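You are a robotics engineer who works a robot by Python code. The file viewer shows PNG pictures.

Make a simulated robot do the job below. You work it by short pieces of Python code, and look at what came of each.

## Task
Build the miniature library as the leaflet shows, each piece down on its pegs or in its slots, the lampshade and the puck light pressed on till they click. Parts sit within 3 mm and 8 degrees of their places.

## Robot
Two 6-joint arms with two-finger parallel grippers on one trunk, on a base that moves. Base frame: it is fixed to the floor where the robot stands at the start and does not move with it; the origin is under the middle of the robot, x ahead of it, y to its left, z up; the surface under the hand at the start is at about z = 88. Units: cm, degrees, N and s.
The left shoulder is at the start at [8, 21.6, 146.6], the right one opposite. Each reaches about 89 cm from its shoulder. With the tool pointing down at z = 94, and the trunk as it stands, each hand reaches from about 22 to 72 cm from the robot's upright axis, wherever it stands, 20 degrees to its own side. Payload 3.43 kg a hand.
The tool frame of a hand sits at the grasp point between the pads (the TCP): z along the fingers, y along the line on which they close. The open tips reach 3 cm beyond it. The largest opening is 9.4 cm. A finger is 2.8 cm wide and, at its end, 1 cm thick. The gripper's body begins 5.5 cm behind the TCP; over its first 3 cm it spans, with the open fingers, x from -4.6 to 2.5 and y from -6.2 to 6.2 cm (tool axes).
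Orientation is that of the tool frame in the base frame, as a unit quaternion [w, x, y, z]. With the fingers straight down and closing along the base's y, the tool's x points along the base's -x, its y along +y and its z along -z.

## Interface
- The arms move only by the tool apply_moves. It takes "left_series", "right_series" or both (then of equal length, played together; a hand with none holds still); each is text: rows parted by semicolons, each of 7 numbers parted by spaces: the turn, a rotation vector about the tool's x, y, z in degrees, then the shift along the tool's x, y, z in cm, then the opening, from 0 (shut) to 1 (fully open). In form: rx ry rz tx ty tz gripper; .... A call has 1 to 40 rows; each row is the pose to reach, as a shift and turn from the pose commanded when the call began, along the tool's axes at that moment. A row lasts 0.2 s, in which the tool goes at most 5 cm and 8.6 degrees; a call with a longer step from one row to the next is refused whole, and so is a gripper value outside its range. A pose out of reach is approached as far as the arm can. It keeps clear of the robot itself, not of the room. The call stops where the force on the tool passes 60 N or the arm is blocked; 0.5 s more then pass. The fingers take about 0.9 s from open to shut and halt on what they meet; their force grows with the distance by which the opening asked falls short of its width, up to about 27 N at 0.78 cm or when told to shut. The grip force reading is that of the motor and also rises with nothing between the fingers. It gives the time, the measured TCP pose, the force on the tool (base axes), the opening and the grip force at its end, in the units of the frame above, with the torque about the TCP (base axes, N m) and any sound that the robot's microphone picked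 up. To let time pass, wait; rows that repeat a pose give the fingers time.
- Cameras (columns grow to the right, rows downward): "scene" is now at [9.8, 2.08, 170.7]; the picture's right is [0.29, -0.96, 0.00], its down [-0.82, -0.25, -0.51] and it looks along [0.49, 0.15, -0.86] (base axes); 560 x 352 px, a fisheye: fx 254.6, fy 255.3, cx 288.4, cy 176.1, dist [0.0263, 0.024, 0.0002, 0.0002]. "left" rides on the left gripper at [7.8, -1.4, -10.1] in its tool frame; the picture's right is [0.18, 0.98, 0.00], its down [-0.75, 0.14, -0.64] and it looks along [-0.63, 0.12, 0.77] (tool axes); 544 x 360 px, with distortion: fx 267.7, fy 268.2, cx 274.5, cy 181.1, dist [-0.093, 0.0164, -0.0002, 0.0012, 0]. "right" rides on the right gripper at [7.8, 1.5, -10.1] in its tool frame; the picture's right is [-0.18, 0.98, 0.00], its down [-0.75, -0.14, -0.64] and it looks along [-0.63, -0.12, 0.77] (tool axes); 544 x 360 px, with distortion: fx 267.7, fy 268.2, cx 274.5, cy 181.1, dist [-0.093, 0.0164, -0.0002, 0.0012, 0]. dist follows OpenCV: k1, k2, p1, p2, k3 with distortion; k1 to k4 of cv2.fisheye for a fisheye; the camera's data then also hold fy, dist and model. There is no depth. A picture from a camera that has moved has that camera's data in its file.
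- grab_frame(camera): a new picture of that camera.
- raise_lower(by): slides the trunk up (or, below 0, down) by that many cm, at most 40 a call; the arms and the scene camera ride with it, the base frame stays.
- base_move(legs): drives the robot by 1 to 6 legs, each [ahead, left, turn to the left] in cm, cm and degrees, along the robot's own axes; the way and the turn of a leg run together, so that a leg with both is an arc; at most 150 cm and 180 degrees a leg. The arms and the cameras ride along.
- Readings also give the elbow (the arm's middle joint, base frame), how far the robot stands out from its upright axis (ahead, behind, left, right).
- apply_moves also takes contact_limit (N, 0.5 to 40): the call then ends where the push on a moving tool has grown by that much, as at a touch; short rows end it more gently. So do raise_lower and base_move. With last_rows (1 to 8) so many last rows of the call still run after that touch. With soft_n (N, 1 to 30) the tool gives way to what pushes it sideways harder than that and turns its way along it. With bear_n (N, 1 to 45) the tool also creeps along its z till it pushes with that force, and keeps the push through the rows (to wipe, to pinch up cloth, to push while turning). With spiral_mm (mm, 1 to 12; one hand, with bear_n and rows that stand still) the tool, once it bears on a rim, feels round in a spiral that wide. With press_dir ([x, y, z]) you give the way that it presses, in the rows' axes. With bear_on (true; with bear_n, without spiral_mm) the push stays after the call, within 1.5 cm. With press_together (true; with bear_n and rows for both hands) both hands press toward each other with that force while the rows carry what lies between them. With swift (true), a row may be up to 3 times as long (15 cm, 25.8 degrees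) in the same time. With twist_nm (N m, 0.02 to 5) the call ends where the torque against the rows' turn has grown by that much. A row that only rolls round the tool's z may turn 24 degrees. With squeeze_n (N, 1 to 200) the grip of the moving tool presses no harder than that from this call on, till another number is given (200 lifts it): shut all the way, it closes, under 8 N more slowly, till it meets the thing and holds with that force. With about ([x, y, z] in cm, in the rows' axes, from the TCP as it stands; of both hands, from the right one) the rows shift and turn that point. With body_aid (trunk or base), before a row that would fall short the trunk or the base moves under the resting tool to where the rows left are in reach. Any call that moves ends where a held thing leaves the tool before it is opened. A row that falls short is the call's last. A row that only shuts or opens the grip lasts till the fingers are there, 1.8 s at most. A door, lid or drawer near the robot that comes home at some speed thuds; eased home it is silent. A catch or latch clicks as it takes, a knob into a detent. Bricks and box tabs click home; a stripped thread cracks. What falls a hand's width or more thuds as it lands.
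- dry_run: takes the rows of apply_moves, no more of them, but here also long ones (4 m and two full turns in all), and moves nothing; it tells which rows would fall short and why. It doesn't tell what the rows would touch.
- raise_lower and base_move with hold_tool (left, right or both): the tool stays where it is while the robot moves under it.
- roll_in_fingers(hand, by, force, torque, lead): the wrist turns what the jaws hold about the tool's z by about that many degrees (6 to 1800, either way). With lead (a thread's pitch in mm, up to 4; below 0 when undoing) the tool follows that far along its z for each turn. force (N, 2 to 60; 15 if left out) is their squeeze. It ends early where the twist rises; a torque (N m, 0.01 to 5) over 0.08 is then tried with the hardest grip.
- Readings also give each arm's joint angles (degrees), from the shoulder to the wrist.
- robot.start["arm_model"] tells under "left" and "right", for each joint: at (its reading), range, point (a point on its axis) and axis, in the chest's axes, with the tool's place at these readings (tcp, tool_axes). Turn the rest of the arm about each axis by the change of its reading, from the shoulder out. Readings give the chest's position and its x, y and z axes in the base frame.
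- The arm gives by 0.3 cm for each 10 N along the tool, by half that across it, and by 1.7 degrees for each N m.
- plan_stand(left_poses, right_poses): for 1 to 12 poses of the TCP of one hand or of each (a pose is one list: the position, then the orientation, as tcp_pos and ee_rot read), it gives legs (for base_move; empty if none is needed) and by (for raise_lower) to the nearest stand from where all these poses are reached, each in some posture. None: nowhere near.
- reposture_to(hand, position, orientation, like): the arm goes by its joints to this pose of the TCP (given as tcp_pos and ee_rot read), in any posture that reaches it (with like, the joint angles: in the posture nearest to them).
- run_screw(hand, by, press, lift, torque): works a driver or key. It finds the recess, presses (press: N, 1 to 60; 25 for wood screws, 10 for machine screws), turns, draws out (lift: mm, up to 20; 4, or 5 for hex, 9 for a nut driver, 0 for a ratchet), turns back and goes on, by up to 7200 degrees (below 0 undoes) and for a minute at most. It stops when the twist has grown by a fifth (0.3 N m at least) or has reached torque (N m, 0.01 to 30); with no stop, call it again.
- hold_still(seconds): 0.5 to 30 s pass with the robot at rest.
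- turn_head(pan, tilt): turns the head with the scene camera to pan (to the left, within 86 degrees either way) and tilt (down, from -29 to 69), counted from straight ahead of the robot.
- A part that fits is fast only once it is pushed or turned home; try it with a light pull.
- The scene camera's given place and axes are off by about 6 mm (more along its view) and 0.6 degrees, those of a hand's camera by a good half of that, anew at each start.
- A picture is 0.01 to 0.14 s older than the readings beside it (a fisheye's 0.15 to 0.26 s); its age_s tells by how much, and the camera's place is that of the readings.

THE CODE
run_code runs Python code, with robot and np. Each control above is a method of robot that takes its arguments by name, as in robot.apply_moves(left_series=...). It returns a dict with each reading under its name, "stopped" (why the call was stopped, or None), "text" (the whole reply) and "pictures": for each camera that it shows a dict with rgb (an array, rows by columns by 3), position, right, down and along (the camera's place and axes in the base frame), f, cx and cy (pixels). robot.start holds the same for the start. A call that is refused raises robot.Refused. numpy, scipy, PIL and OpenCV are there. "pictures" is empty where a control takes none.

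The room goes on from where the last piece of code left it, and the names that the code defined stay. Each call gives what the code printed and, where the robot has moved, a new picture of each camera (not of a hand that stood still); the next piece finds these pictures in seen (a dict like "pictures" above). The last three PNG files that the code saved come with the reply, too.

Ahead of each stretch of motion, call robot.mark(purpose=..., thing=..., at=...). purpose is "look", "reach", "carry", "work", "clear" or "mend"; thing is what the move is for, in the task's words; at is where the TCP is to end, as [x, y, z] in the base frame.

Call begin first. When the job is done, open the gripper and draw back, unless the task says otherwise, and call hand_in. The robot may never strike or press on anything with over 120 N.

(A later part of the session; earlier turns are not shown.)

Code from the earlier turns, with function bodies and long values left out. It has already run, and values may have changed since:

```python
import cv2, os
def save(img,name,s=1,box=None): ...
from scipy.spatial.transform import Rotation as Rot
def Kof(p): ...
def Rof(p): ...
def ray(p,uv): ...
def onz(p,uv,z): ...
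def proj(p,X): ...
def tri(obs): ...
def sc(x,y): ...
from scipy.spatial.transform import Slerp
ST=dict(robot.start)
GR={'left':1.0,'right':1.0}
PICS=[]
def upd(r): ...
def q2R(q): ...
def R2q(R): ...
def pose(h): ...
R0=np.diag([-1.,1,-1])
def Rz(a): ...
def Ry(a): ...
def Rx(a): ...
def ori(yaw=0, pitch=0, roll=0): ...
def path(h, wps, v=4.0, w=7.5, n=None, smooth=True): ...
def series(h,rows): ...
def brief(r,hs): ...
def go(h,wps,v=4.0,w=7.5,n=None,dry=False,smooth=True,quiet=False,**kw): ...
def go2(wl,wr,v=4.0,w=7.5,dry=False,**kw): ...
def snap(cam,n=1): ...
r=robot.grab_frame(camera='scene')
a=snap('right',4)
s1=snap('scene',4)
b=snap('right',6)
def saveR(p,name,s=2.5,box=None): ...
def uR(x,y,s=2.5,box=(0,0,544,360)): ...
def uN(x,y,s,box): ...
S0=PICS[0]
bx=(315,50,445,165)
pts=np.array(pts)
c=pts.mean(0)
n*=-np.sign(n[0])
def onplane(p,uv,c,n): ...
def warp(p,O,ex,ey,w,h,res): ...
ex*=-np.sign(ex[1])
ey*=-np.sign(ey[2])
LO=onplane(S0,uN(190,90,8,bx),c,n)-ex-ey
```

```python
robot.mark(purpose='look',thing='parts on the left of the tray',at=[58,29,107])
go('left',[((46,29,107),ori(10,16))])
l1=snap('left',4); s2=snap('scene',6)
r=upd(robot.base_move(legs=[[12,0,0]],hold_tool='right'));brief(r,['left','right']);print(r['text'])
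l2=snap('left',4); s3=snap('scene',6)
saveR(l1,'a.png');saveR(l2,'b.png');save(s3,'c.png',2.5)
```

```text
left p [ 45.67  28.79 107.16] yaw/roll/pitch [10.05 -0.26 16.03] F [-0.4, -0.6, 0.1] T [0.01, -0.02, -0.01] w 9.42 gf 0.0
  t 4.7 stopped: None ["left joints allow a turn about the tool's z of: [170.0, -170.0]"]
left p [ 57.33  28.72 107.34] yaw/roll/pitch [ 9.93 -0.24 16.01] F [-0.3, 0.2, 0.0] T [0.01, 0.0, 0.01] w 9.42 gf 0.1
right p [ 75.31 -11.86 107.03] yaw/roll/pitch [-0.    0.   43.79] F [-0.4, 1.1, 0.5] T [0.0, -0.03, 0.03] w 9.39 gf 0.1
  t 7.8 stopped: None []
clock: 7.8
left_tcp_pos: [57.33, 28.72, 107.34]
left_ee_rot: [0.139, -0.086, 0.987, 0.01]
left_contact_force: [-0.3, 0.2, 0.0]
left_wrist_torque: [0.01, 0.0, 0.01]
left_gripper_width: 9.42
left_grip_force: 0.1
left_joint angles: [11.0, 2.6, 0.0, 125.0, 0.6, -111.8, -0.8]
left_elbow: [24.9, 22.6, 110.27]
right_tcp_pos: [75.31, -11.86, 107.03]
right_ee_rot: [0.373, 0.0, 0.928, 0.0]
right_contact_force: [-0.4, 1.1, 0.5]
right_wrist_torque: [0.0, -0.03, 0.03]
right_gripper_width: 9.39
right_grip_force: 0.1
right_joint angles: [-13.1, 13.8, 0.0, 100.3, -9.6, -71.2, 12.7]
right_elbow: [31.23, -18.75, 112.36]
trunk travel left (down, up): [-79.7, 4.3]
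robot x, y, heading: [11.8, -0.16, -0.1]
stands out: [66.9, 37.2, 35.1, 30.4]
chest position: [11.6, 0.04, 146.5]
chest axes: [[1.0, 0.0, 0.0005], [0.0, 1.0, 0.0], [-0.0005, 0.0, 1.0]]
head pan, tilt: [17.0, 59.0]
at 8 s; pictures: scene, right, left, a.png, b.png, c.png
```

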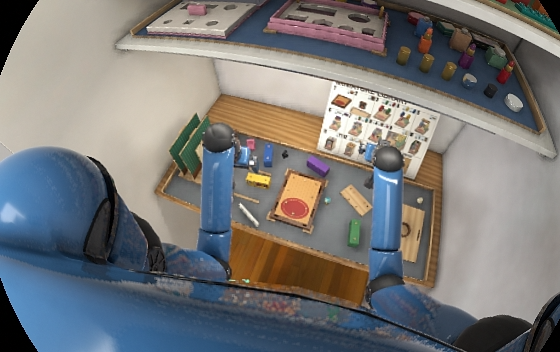

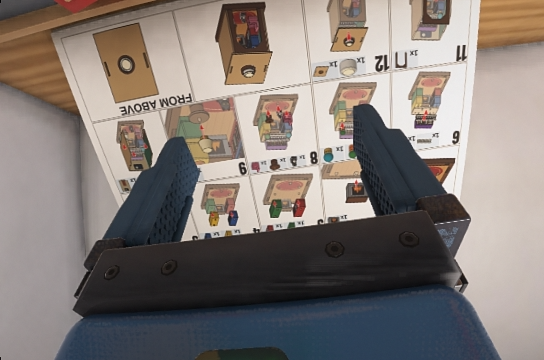

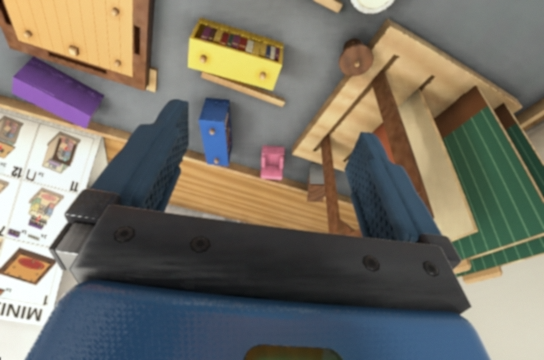

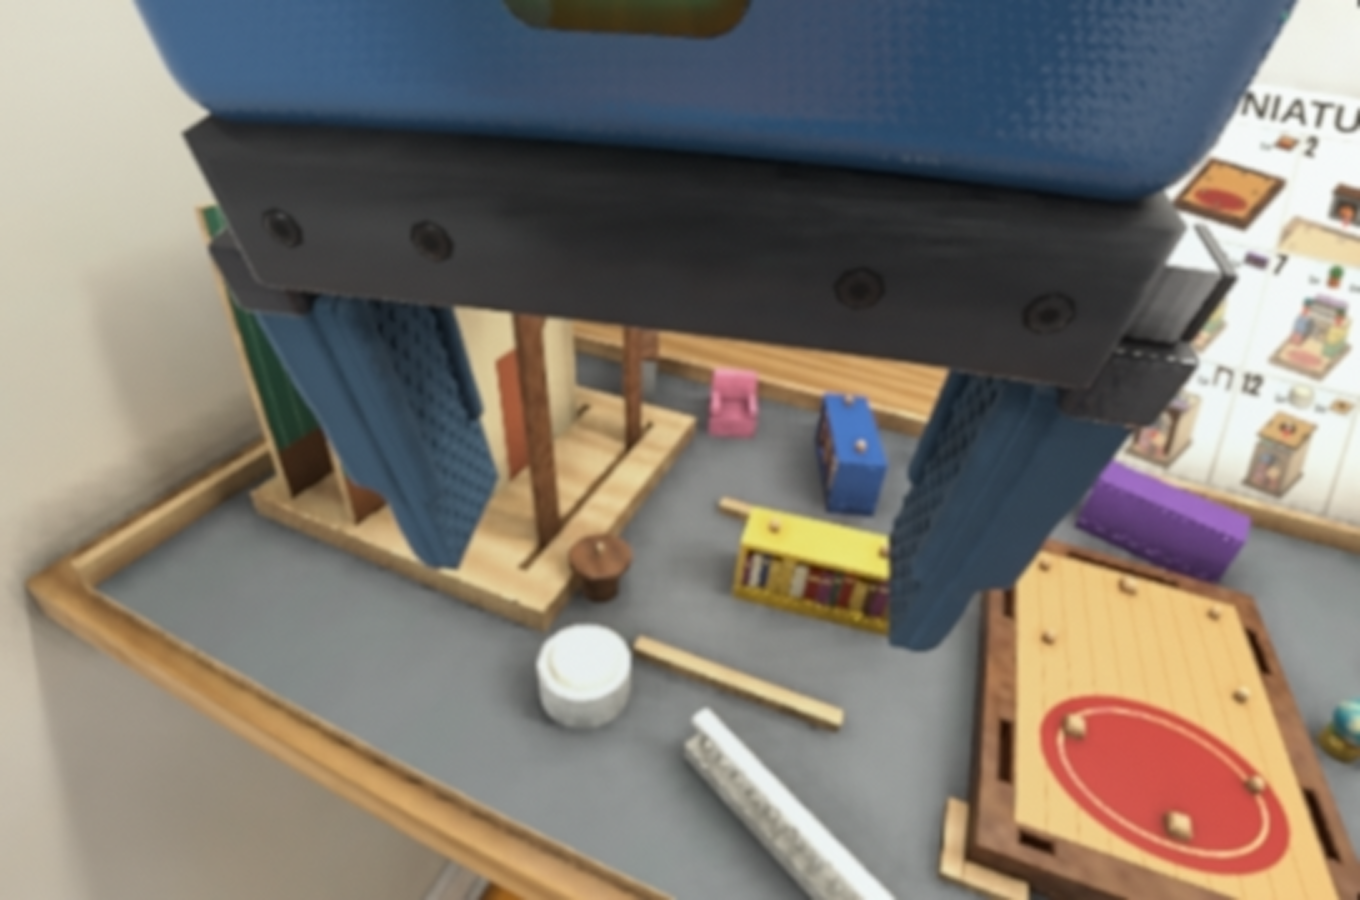

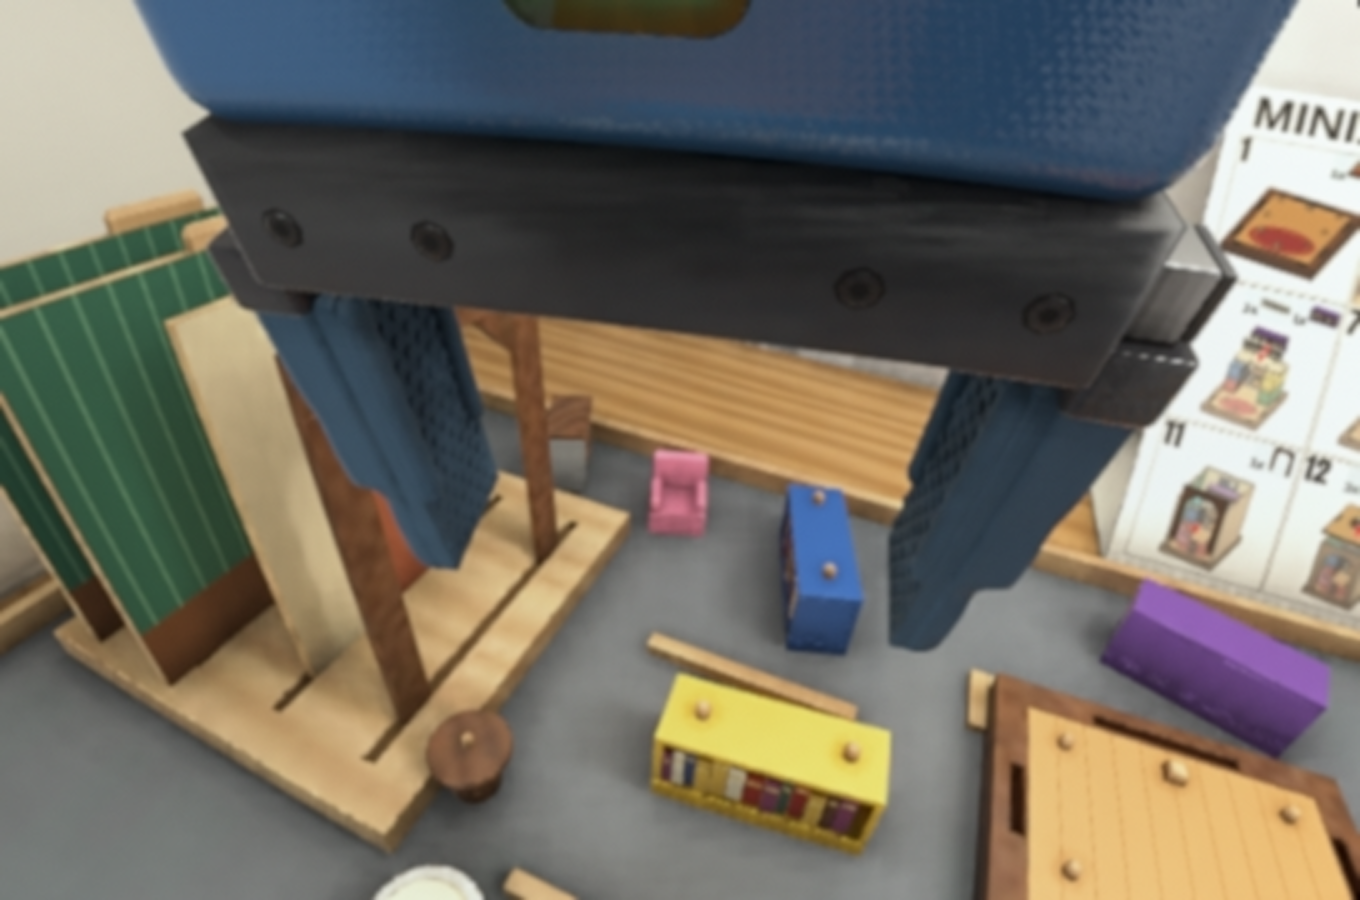

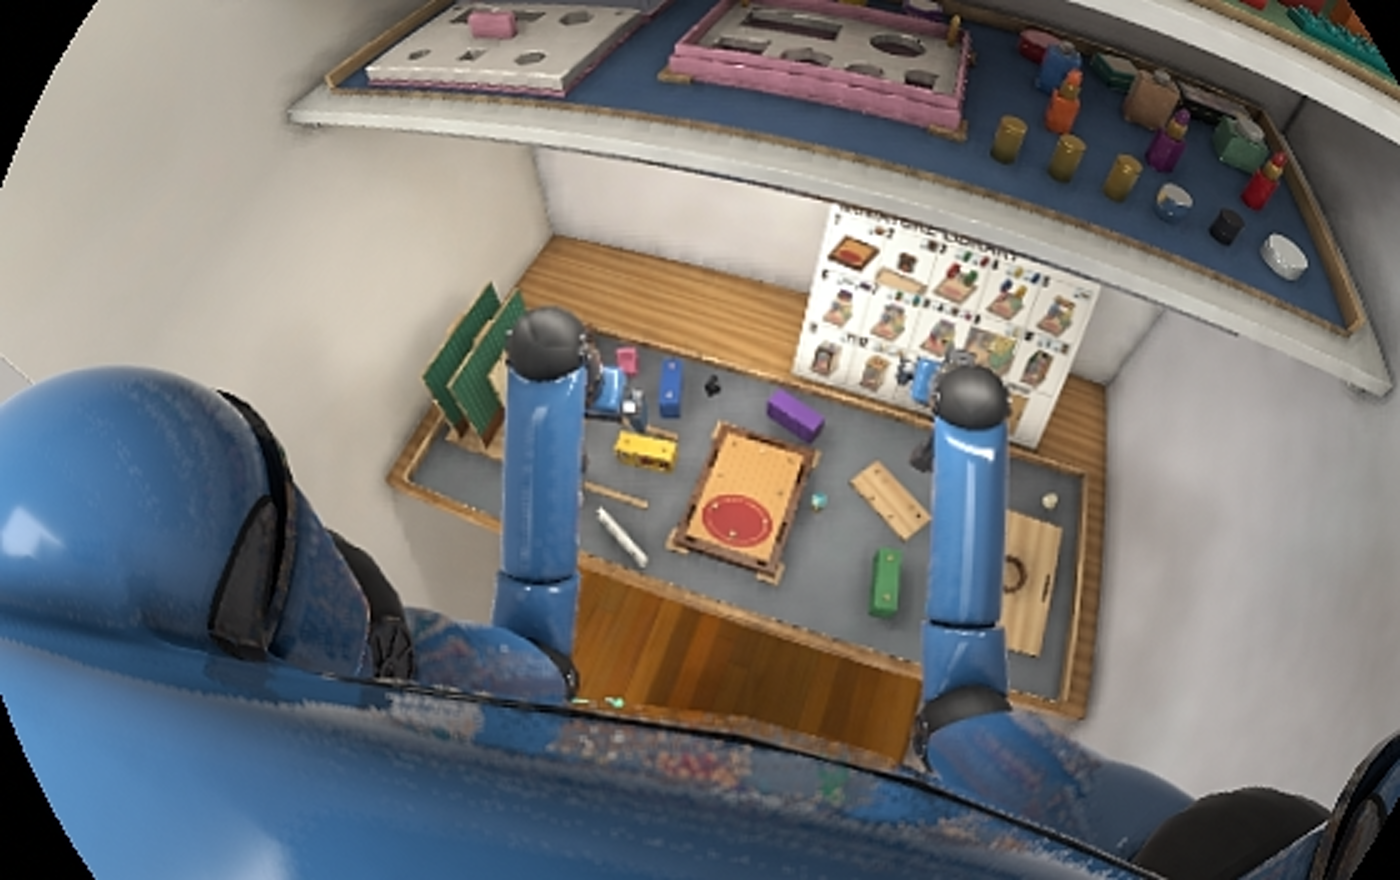

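```python
pts=[]
for ob in ([(b,uR(238,925,3)),(l2,uR(1173,433))],[(b,uR(479,895,3)),(l2,uR(1317,471)),(l1,uR(1252,385))],[(b,uR(353,712,3)),(l2,uR(1270,338))],[(b,uR(260,603,3)),(l2,uR(1223,248)),(l1,uR(1177,205))],
   [(b,uR(580,960,3)),(a,uR(481,384)),(l1,uR(1290,428))],[(b,uR(1258,890,3)),(a,uR(838,372))],[(b,uR(885,866,3)),(a,uR(643,346))]):
    X,e=tri(ob);print(X,e);pts.append(X)
full=(0,0,560,352)
for p,q in [((357,66),(291,112)),((1348,298),(1385,397)),((1312,245),(1352,332)),((1005,80),(1009,140))]:
    print(tri([(S0,uN(*p,2.5,full)),(s3,uN(*q,2.5,full))]))
save(s2,'a.png',4,(150,40,460,270));save(s1,'b.png',4,(150,40,460,270))
```

```text
[89.13  6.85 95.39] [np.float64(3.0), np.float64(1.9)]
[88.59 -1.42 95.3 ] [np.float64(4.5), np.float64(1.6), np.float64(1.1)]
[ 92.23   2.94 101.34] [np.float64(1.8), np.float64(1.4)]
[ 94.59   6.67 105.39] [np.float64(2.1), np.float64(1.4), np.float64(0.4)]
[87.24 -4.5  93.37] [np.float64(3.4), np.float64(0.7), np.float64(1.8)]
[ 85.12 -26.66  92.34] [np.float64(1.5), np.float64(0.9)]
[ 85.88 -14.4   95.58] [np.float64(2.3), np.float64(1.4)]
(array([ 64.48,  65.38, 141.6 ]), [np.float64(1.3), np.float64(1.4)])
(array([ 57.14, -43.05, 142.61]), [np.float64(0.1), np.float64(0.1)])
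(array([ 62.09, -39.79, 143.59]), [np.float64(0.7), np.float64(0.7)])
(array([ 69.21,  -7.07, 145.26]), [np.float64(0.0), np.float64(0.0)])
at 8 s; pictures: a.png, b.png
```

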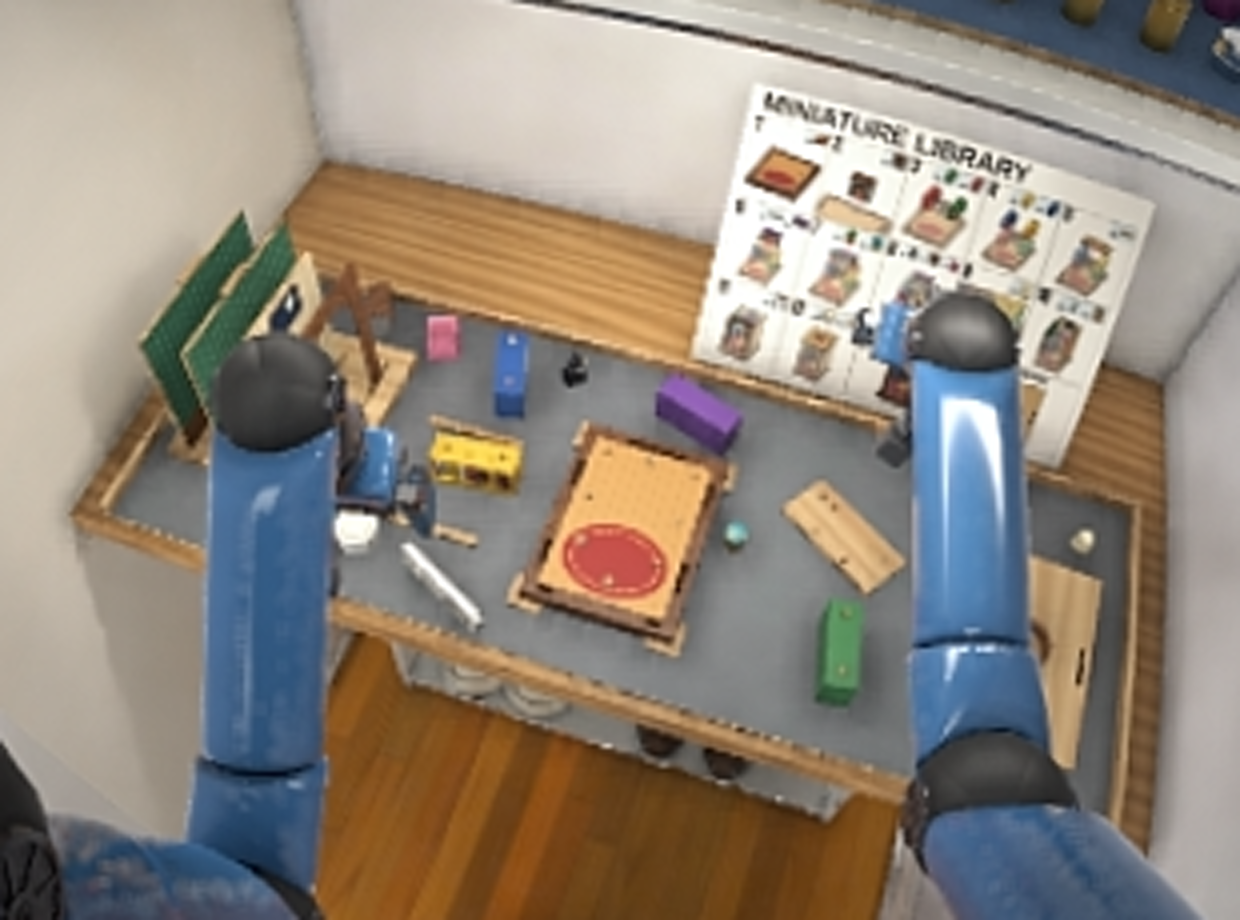

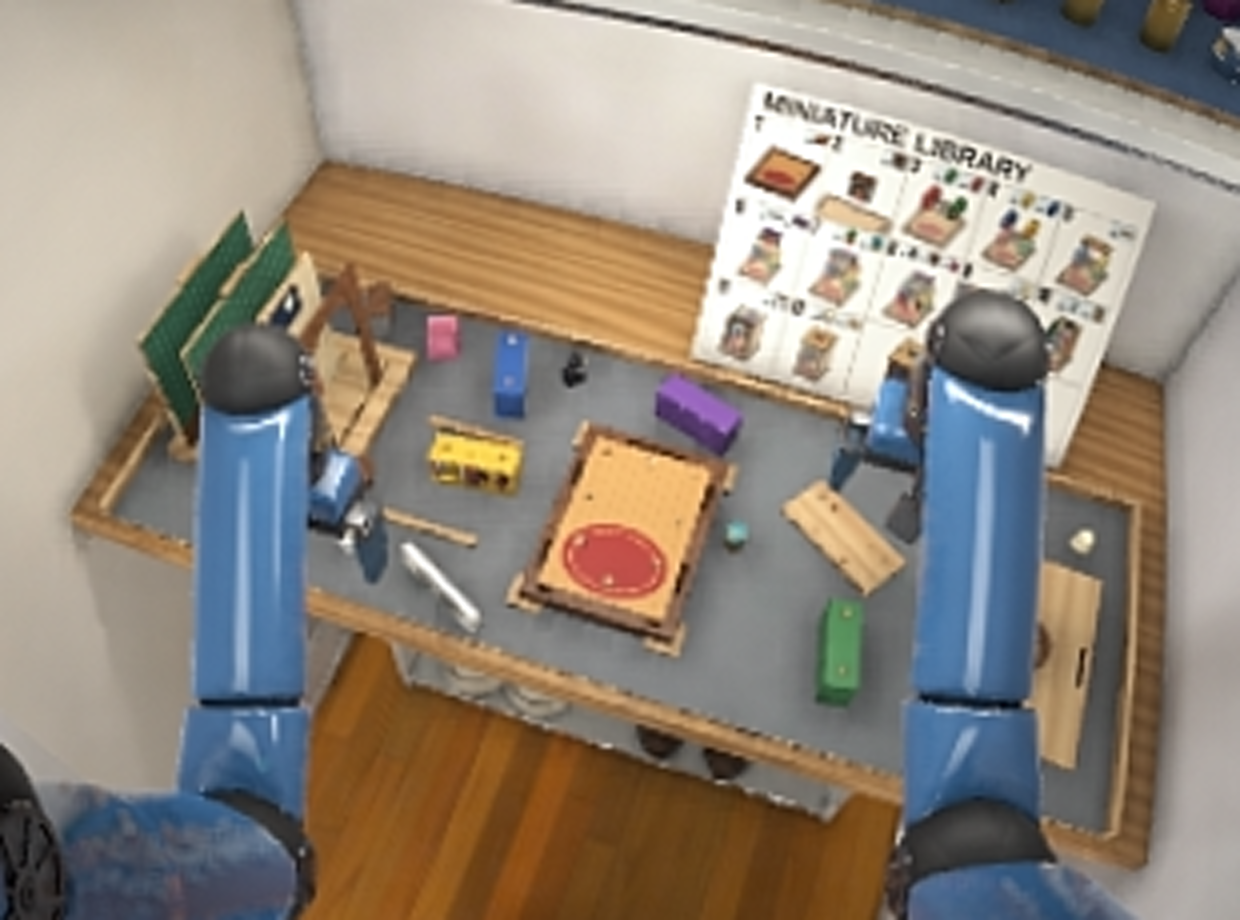

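```python
LN=np.array([-1,0.055,0.55]);LN/=np.linalg.norm(LN);LC=np.array([88.4,0,95.3])
ex=np.cross([0,0,1],LN);ex/=np.linalg.norm(ex);ex*=-np.sign(ex[1]);ey=np.cross(ex,LN);ey*=-np.sign(ey[2])
for nm,uv in dict(p8=(805,715),p9=(1020,690),p10=(1235,640),p4=(975,470),fin=(900,950),p7=(570,750),p6=(335,790)).items(): print(nm,onplane(b,uR(*uv,3),LC,LN))
def clearance(p,R):
    pts=[(sx*1.4,sy*5.7,3) for sx in(-1,1) for sy in (-1,1)]+[(-4.6,sy*6.2,-5.5) for sy in (-1,1)]
    return min((p+R@np.array(q)-LC)@LN for q in pts)
p=np.array([84.5,-24,110]);R=ori(0,52);print(clearance(p,R))
p=np.array([84.5,-15,106]);R=ori(0,48);print(clearance(p,R))
go('right',[((84.5,-24,110),ori(0,52)),((84.5,-15,106),ori(0,48))],dry=True)
```

```text
p8 [ 90.04 -12.95  99.57]
p9 [ 89.47 -20.57  99.3 ]
p10 [ 89.24 -29.03  99.73]
p4 [ 93.63 -21.17 106.93]
fin [ 86.15 -14.61  92.67]
p7 [90.47 -4.81 99.54]
p6 [90.78  3.41 99.28]
5.878254529630954
4.330874485227855
8 every row is in reach
at 8 s; pictures: scene
```

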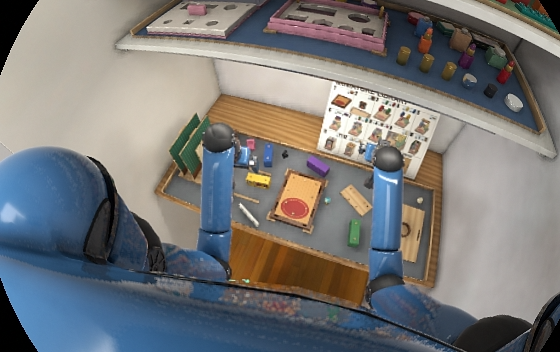

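```python
p1=np.array([85.0,-28,108]);p2=np.array([82.5,-14,101.5])
print(clearance(p1,ori(0,44)),clearance(p2,ori(0,43)))
robot.mark(purpose='look',thing='leaflet',at=list(p1))
go('right',[(p1,ori(0,44))]);v1=snap('right',6)
robot.mark(purpose='look',thing='leaflet',at=list(p2))
go('right',[(p2,ori(0,43))]);v2=snap('right',6);s4=snap('scene',4)
saveR(v1,'a.png',4.5,(100,0,440,250));saveR(v2,'b.png',4.5,(100,0,440,250));save(s4,'c.png',4,(150,60,460,290))
```

```text
4.190830860976749 3.9165338653217994
right p [ 84.98 -28.12 108.16] yaw/roll/pitch [-0.11  0.04 43.9 ] F [0.2, 0.1, 0.2] T [0.0, 0.0, 0.0] w 9.39 gf 0.0
  t 9.6 stopped: None ["right joints allow a turn about the tool's z of: [180.0, -160.0]"]
right p [ 82.52 -14.12 101.29] yaw/roll/pitch [ 0.06 -0.15 43.43] F [-0.1, 0.2, -0.5] T [0.01, -0.03, 0.02] w 9.39 gf 0.1
  t 11.2 stopped: None ["right joints allow a turn about the tool's z of: [160.0, -180.0]"]
at 11 s; pictures: scene, right, a.png, b.png, c.png
```

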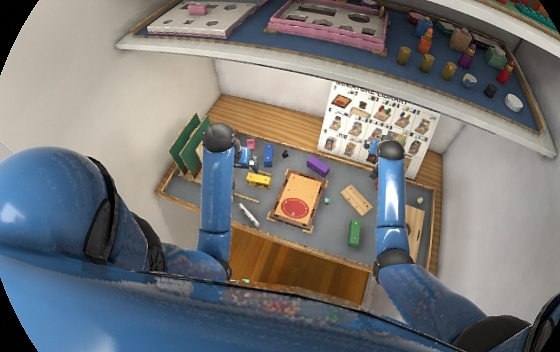

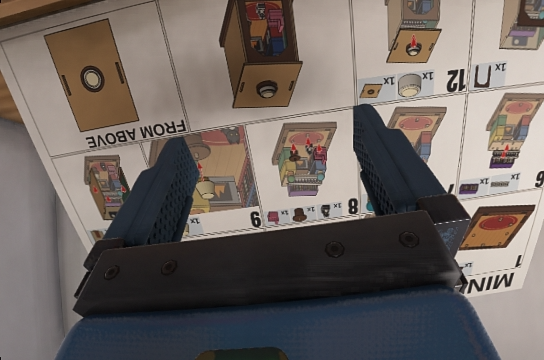

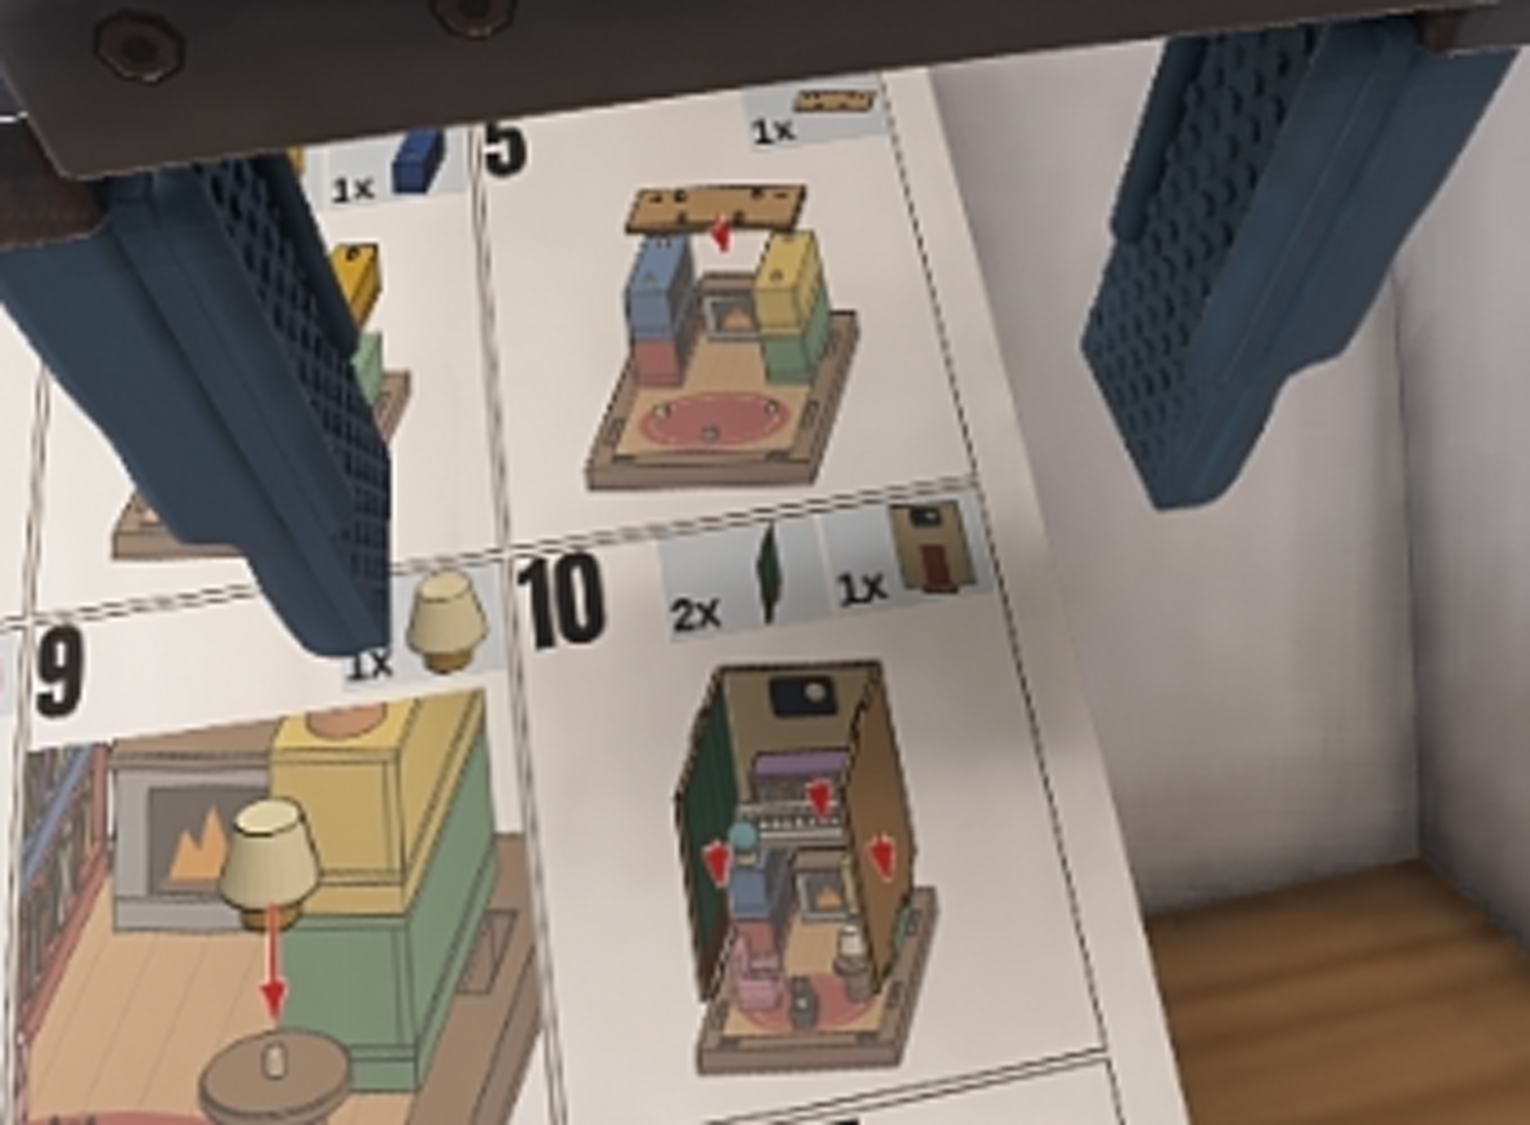

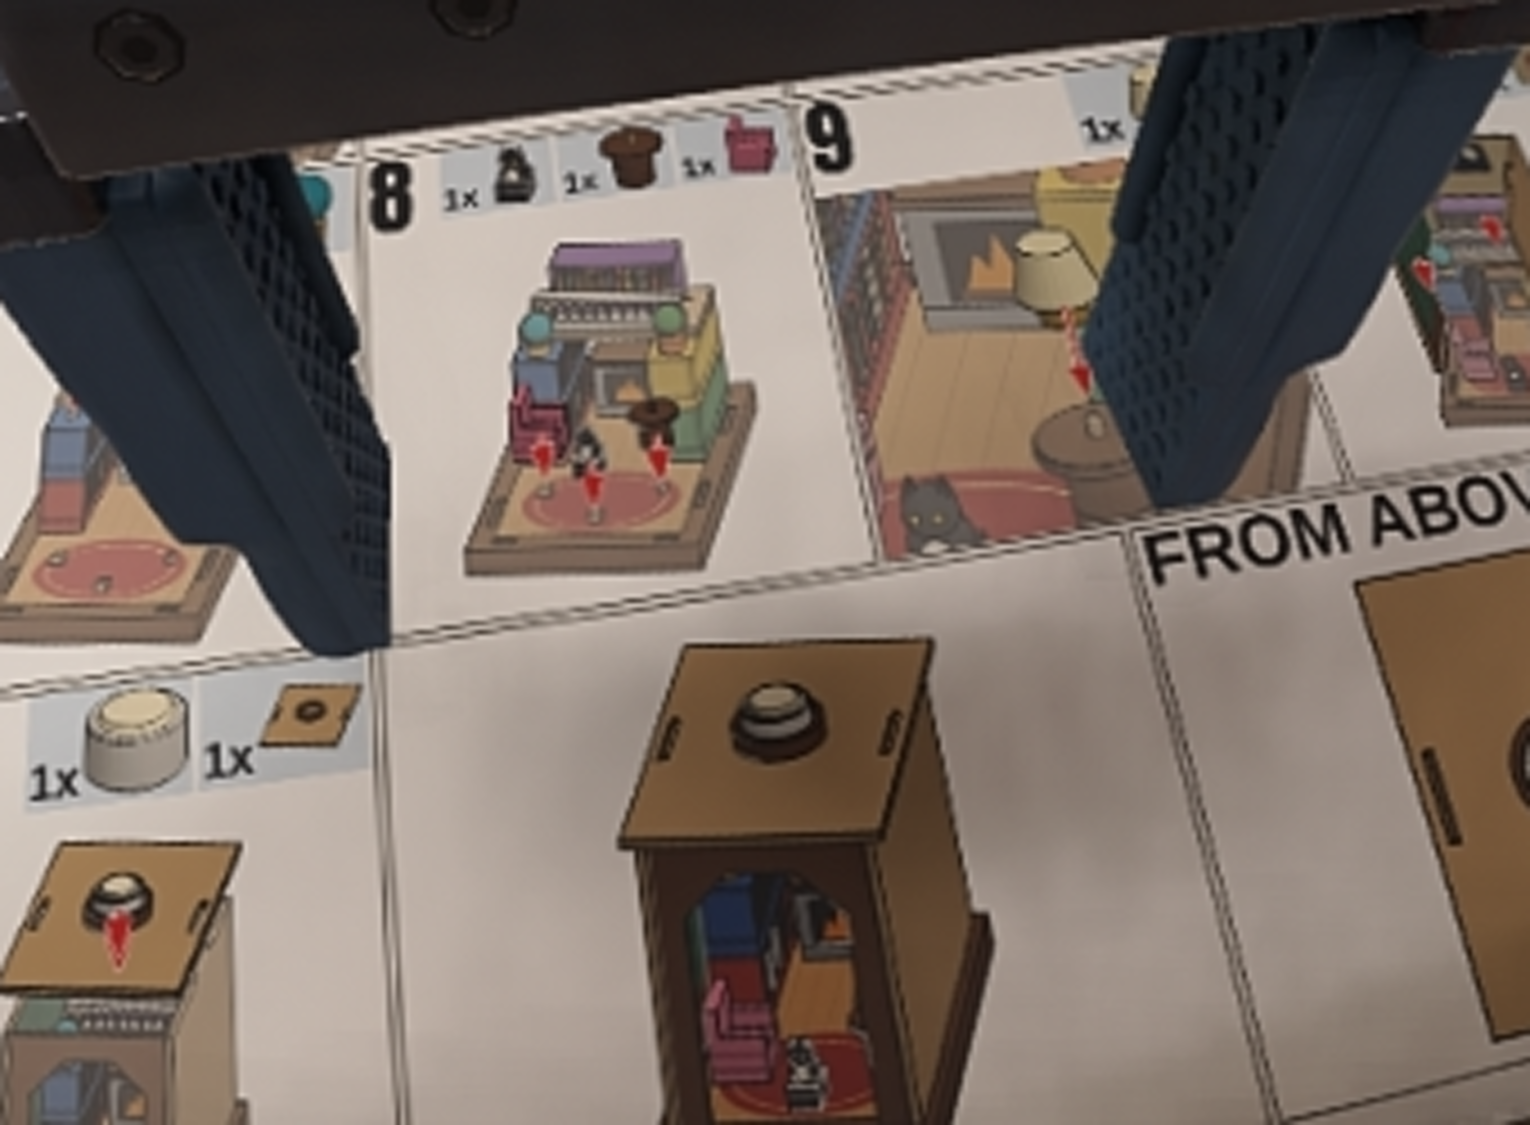

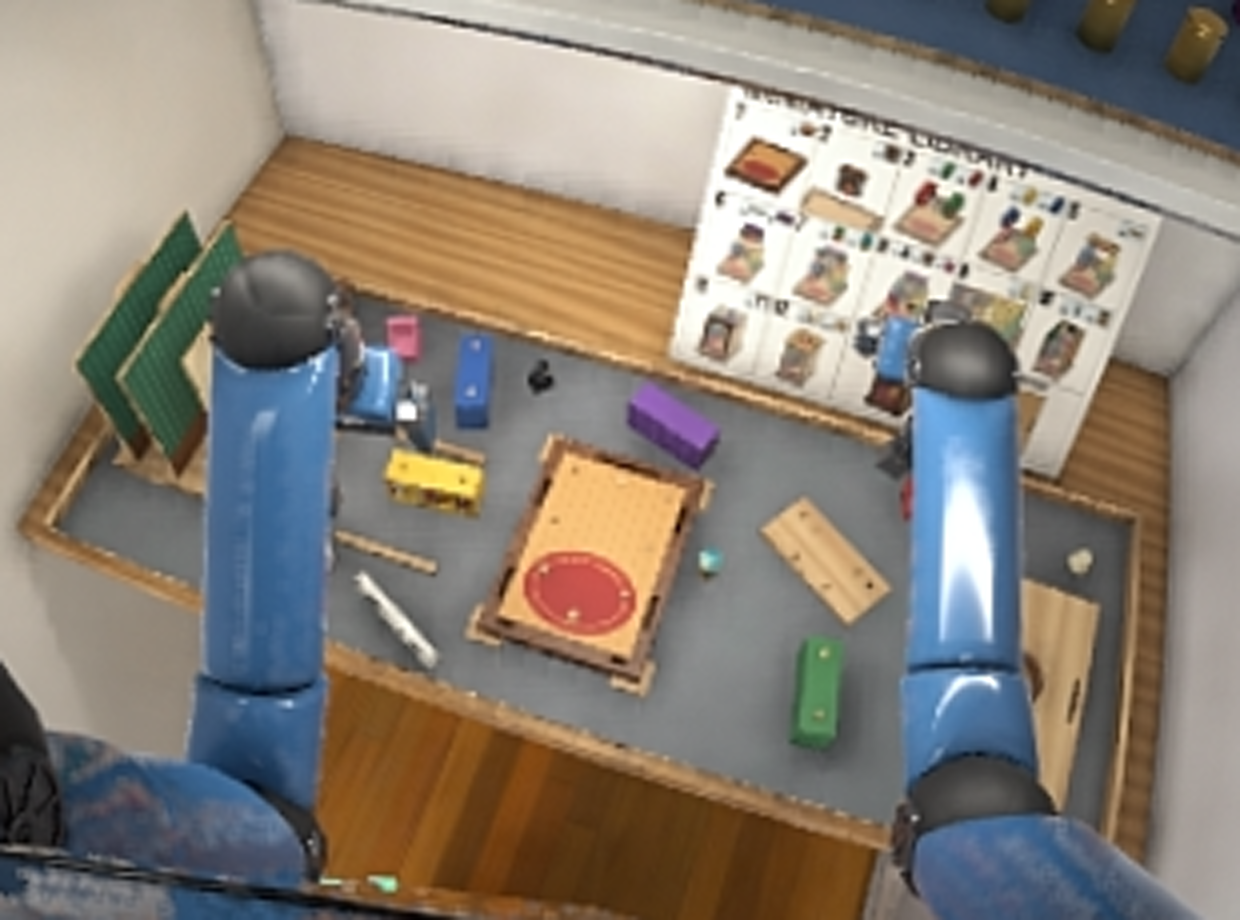

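```python
for p in PICS:
    if p['cam']!='scene':
        print(p['id'],p['cam'],np.round(p['R'].T@(p['position']-p['tcp']),3),np.round((p['R'].T@Rof(p)).T.ravel(),3))
for i in range(4):
    p=robot.grab_frame(camera='right')['pictures']['right'];print(p['position'].tolist(),p['along'].tolist(),p['age_s'])
print({k:v for k,v in ST.items() if k.startswith('right')})
O=np.array([92.5,0,102.75]);O=O-((O-LC)@LN)*LN
save(warp(v2,O+ex*7.5-ey*3,ex,ey,14,19,70),'a.png')
save(warp(v2,O-ex*8-ey*2.5,ex,ey,16,18,70),'b.png')
```

```text
1 left [  7.78  -1.68 -10.18] [ 0.18  0.98 -0.   -0.75  0.14 -0.64 -0.63  0.12  0.77]
2 right [  7.65   1.52 -10.13] [-0.19  0.98 -0.   -0.75 -0.14 -0.64 -0.63 -0.12  0.77]
3 right [  7.77   1.4  -10.06] [-0.18  0.98  0.   -0.76 -0.14 -0.64 -0.63 -0.12  0.77]
5 right [  7.75   1.27 -10.1 ] [-0.18  0.98  0.   -0.75 -0.14 -0.64 -0.63 -0.12  0.77]
7 left [  7.73  -1.49 -10.14] [ 0.18  0.98 -0.   -0.75  0.14 -0.64 -0.63  0.12  0.77]
9 left [ 7.77 -1.44 -9.96] [ 0.18  0.98 -0.   -0.76  0.14 -0.64 -0.63  0.12  0.77]
11 right [  7.64   1.22 -10.12] [-0.18  0.98 -0.   -0.75 -0.14 -0.64 -0.63 -0.12  0.77]
12 right [  7.69   1.45 -10.13] [-0.19  0.98  0.   -0.75 -0.14 -0.64 -0.63 -0.12  0.77]
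[69.97, -12.68, 103.36] [0.9849, -0.12, -0.1243] 0.022
[69.97, -12.68, 103.36] [0.9849, -0.12, -0.1243] 0.022
[69.97, -12.68, 103.36] [0.9849, -0.12, -0.1243] 0.022
[69.97, -12.68, 103.36] [0.9849, -0.12, -0.1243] 0.022
{'right_tcp_pos': [82.52, -14.12, 101.29], 'right_ee_rot': [0.37, -0.001, 0.929, -0.001], 'right_contact_force': [-0.1, 0.2, -0.5], 'right_wrist_torque': [0.01, -0.03, 0.02], 'right_gripper_width': 9.39, 'right_grip_force': 0.1, 'right_joint angles': [-8.8, 22.8, 0.0, 76.9, -7.4, -56.9, 10.4], 'right_elbow': [36.96, -18.95, 114.76], "right joints allow a turn about the tool's z of": [160.0, -180.0]}
at 11 s; pictures: a.png, b.png
```

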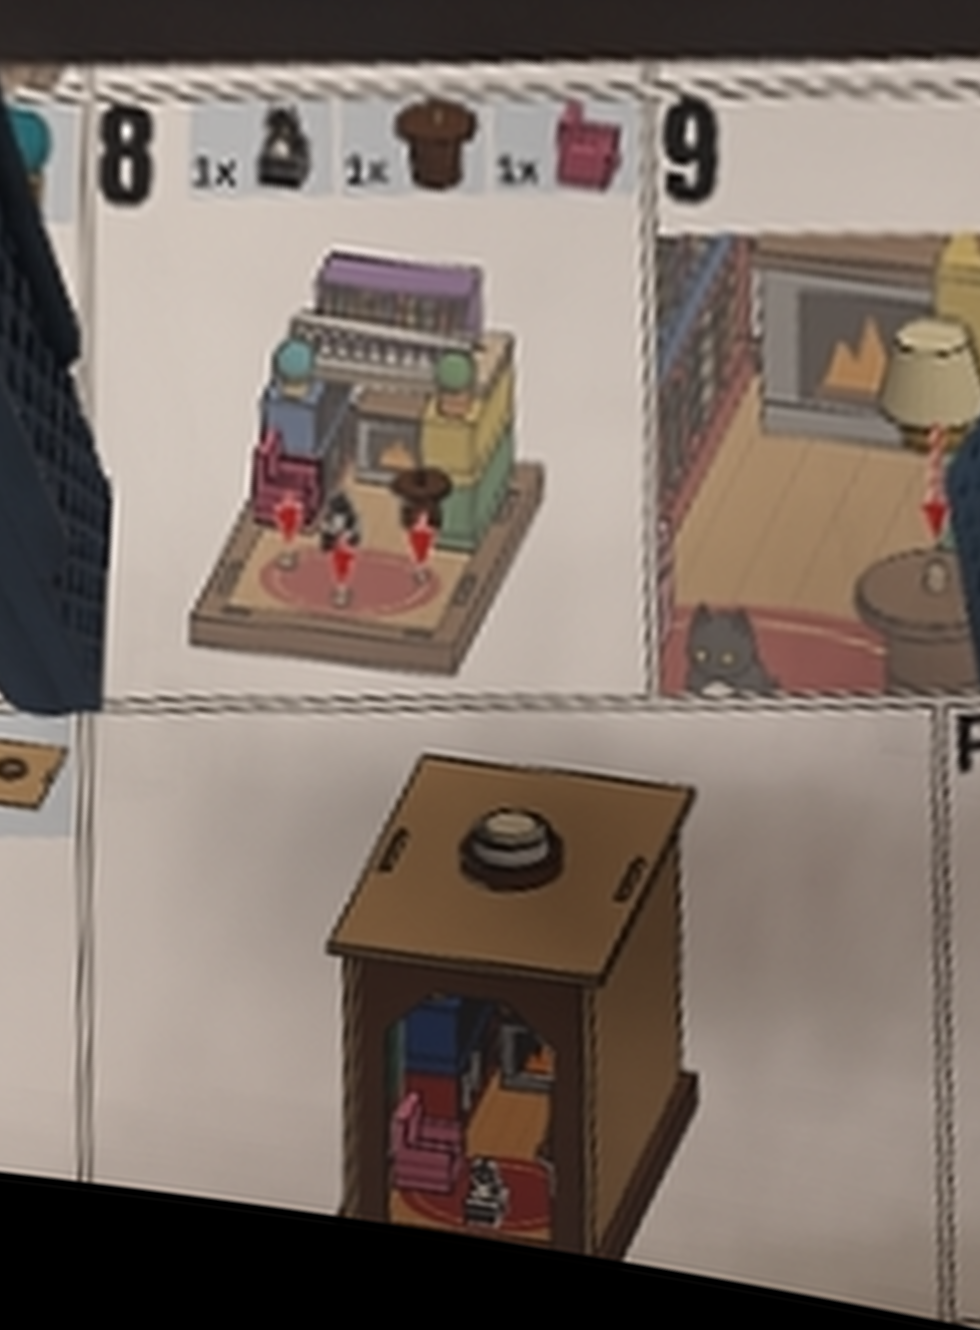

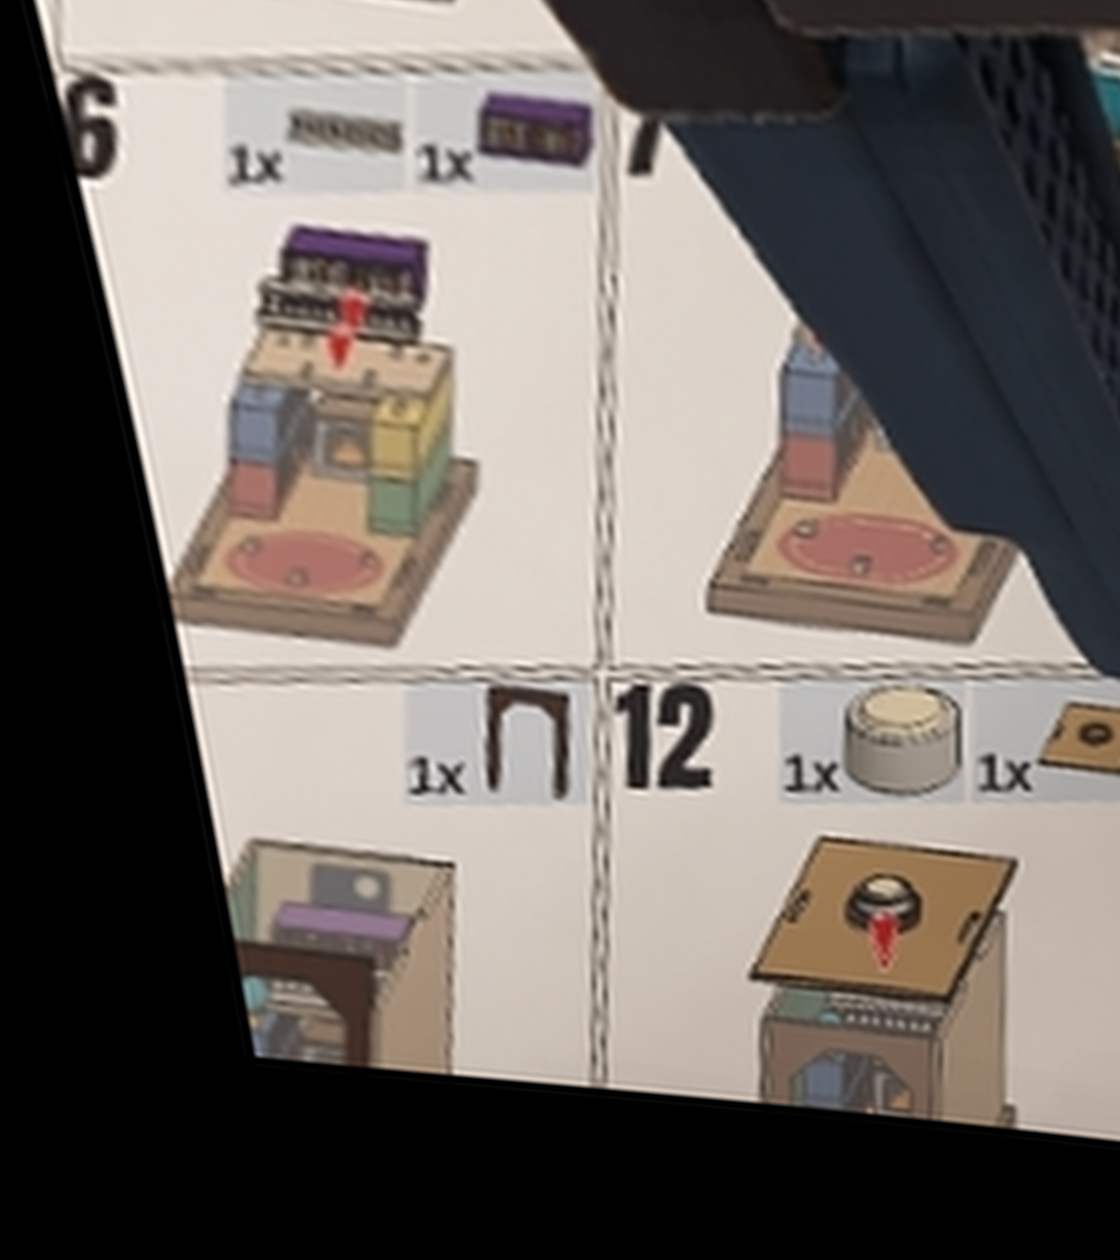

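```python
def orth(M):
    u,_,v=np.linalg.svd(M);return u@v
MOUNT={}
for h in('left','right'):
    ps=[p for p in PICS if p['cam']==h]
    Rm=orth(np.mean([p['R'].T@Rof(p) for p in ps],0));t=np.mean([p['R'].T@(p['position']-p['tcp']) for p in ps],0)
    MOUNT[h]=(t,Rm);print(h,t,'\n',np.round(Rm.T,4))
def tcp_of(p):
    t,Rm=MOUNT[p['cam']];R=orth(Rof(p))@Rm.T;return p['position']-R@t,R
np.set_printoptions(precision=3)
for p in PICS:
    if p['cam']!='scene':
        t,R=tcp_of(p);print(p['id'],p['cam'],t,p['tcp'],Rot.from_matrix(R@R0.T).as_euler('ZXY',degrees=True),Rot.from_matrix(p['R']@R0.T).as_euler('ZXY',degrees=True))
print(np.array([61,-12,107])-PICS[2]['tcp'],tcp_of(PICS[3])[0]-tcp_of(PICS[2])[0])
print(np.array([76,-12,107])-PICS[3]['tcp'],tcp_of(PICS[5])[0]-tcp_of(PICS[3])[0])
print(p2-PICS[11]['tcp'],tcp_of(PICS[12])[0]-tcp_of(PICS[11])[0])
print(np.array([46,29,107])-PICS[1]['tcp'],tcp_of(PICS[7])[0]-tcp_of(PICS[1])[0])
print([ (p['id'],p['position']) for p in PICS if p['cam']=='scene'])
```

```text
left [  7.76  -1.54 -10.1 ] 
 [[ 0.18  0.98 -0.  ]
 [-0.75  0.14 -0.64]
 [-0.63  0.12  0.77]]
right [  7.7    1.37 -10.11] 
 [[-0.18  0.98  0.  ]
 [-0.75 -0.14 -0.64]
 [-0.63 -0.12  0.77]]
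1 left [45.633 33.673 99.965] [45.64 33.81 99.87] [ 0.033  0.006 -0.075] [-0.  0.  0.]
2 right [ 46.066  -2.634 100.009] [46.02 -2.78 99.99] [-0.006  0.049  0.002] [0.115 0.    0.   ]
3 right [ 60.889 -12.022 106.952] [ 60.95 -12.07 107.02] [  0.137   0.119 -11.899] [  0.012   0.114 -11.934]
5 right [ 75.893 -11.967 106.961] [ 75.92 -11.86 106.99] [ -0.02   -0.012 -43.845] [ -0.      0.    -43.794]
7 left [ 45.673  28.841 107.209] [ 45.67  28.79 107.16] [ 10.061  -0.248 -16.007] [ 10.049  -0.256 -16.026]
9 left [ 57.336  28.809 107.2  ] [ 57.33  28.72 107.34] [  9.88   -0.243 -15.956] [  9.926  -0.239 -16.012]
11 right [ 85.016 -28.258 108.217] [ 84.98 -28.12 108.16] [ -0.028   0.017 -43.924] [ -0.106   0.043 -43.901]
12 right [ 82.507 -14.069 101.306] [ 82.52 -14.12 101.29] [ -0.049  -0.169 -43.396] [  0.064  -0.149 -43.432]
[14.98 -9.22  7.01] [14.823 -9.388  6.943]
[15.05  0.07 -0.02] [15.004  0.055  0.009]
[-2.48 14.12 -6.66] [-2.509 14.189 -6.911]
[ 0.36 -4.81  7.13] [ 0.04  -4.832  7.244]
[(0, array([  9.8 ,   2.08, 170.7 ])), (4, array([  9.8 ,   2.07, 170.7 ])), (6, array([  9.8 ,   2.07, 170.7 ])), (8, array([  9.8 ,   2.08, 170.7 ])), (10, array([ 21.26,   2.08, 170.71])), (13, array([ 21.39,   2.04, 170.7 ]))]
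at 11 s; pictures: none, as the robot has not moved
```

```python
bx0=(150,40,460,270);bx4=(150,60,460,290)
def T(name,*obs):
    X,e=tri(obs);print(name,X,[float(x) for x in e]);return X
T('rack near-right top',(l1,uR(545,603)),(l2,uR(385,825)))
T('rack far-right top',(l1,uR(695,418)),(l2,uR(630,515)),(s2,uN(416,353,4,bx0)))
T('rack near-left top',(l1,uR(250,493)),(l2,uR(55,630)))
T('arch far leg foot',(l1,uR(634,445)),(l2,uR(547,560)),(s2,uN(377,385,4,bx0)))
T('arch near leg foot',(l1,uR(546,543)),(l2,uR(408,712)))
T('backwall near top',(l2,uR(167,322)),(s4,uN(180,360,4,bx4)))
T('wall2 near top',(l2,uR(0,315)),(s4,uN(118,378,4,bx4)),(s2,uN(183,353,4,bx0)))
T('wall1 near top',(l1,uR(197,208)),(s4,uN(75,365,4,bx4)),(s2,uN(141,342,4,bx0)))
T('wall1 far top',(s4,uN(188,212,4,bx4)),(s2,uN(243,210,4,bx0)))
T('fireplace top near right',(l1,uR(657,360)),(l2,uR(587,435)),(s2,uN(386,312,4,bx0)))
T('chair front bottom',(l1,uR(733,436)),(l2,uR(678,534)))
T('table peg',(l1,uR(600,546)),(l2,uR(467,737)))
T('yellow peg L',(l1,uR(774,526)),(l2,uR(703,709)))
T('blue peg near',(l1,uR(861,444)),(l2,uR(829,570)))
T('base peg fire',(l1,uR(1128,584)),(l2,uR(1175,770)),(a,uR(153,737)))
T('base peg RB',(l1,uR(1213,613)),(l2,uR(1291,814)),(a,uR(257,730)))
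for z in (104,106,108):print('arch top far',onz(s2,uN(350,263,4,bx0),z),'back wall far',onz(s2,uN(308,252,4,bx0),z),'wall2 far',onz(s2,uN(288,222,4,bx0),z))
saveR(l2,'a.png',6,(260,110,420,260))
```

```text
rack near-right top [54.934 37.785 90.193] [0.2, 0.3]
rack far-right top [74.556 36.929 89.907] [1.2, 2.0, 1.2]
rack near-left top [55.946 58.525 89.354] [0.3, 0.4]
arch far leg foot [69.329 39.346 90.027] [0.8, 1.8, 0.9]
arch near leg foot [59.464 40.333 89.362] [0.6, 0.8]
backwall near top [ 59.382  46.235 105.961] [2.3, 0.5]
wall2 near top [ 56.509  50.782 106.121] [11.1, 1.5, 0.7]
wall1 near top [ 56.004  55.178 106.495] [0.5, 0.4, 0.3]
wall1 far top [ 74.508  54.156 106.562] [0.4, 0.4]
fireplace top near right [77.546 41.177 92.203] [1.7, 2.5, 1.5]
chair front bottom [76.188 34.198 87.984] [0.1, 0.1]
table peg [58.595 36.578 91.251] [0.2, 0.2]
yellow peg L [62.631 28.553 92.18 ] [0.0, 0.0]
blue peg near [71.571 25.254 92.719] [0.0, 0.1]
base peg fire [67.983  9.384 90.317] [0.4, 0.3, 0.7]
base peg RB [67.587  4.859 90.215] [0.8, 1.3, 1.4]
arch top far [ 72.459  41.858 104.   ] back wall far [ 72.885  46.635 104.   ] wall2 far [ 76.511  50.721 104.   ]
arch top far [ 70.58   40.665 106.   ] back wall far [ 70.994  45.299 106.   ] wall2 far [ 74.511  49.263 106.   ]
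arch top far [ 68.701  39.472 108.   ] back wall far [ 69.102  43.963 108.   ] wall2 far [ 72.511  47.804 108.   ]
at 11 s; pictures: a.png
```

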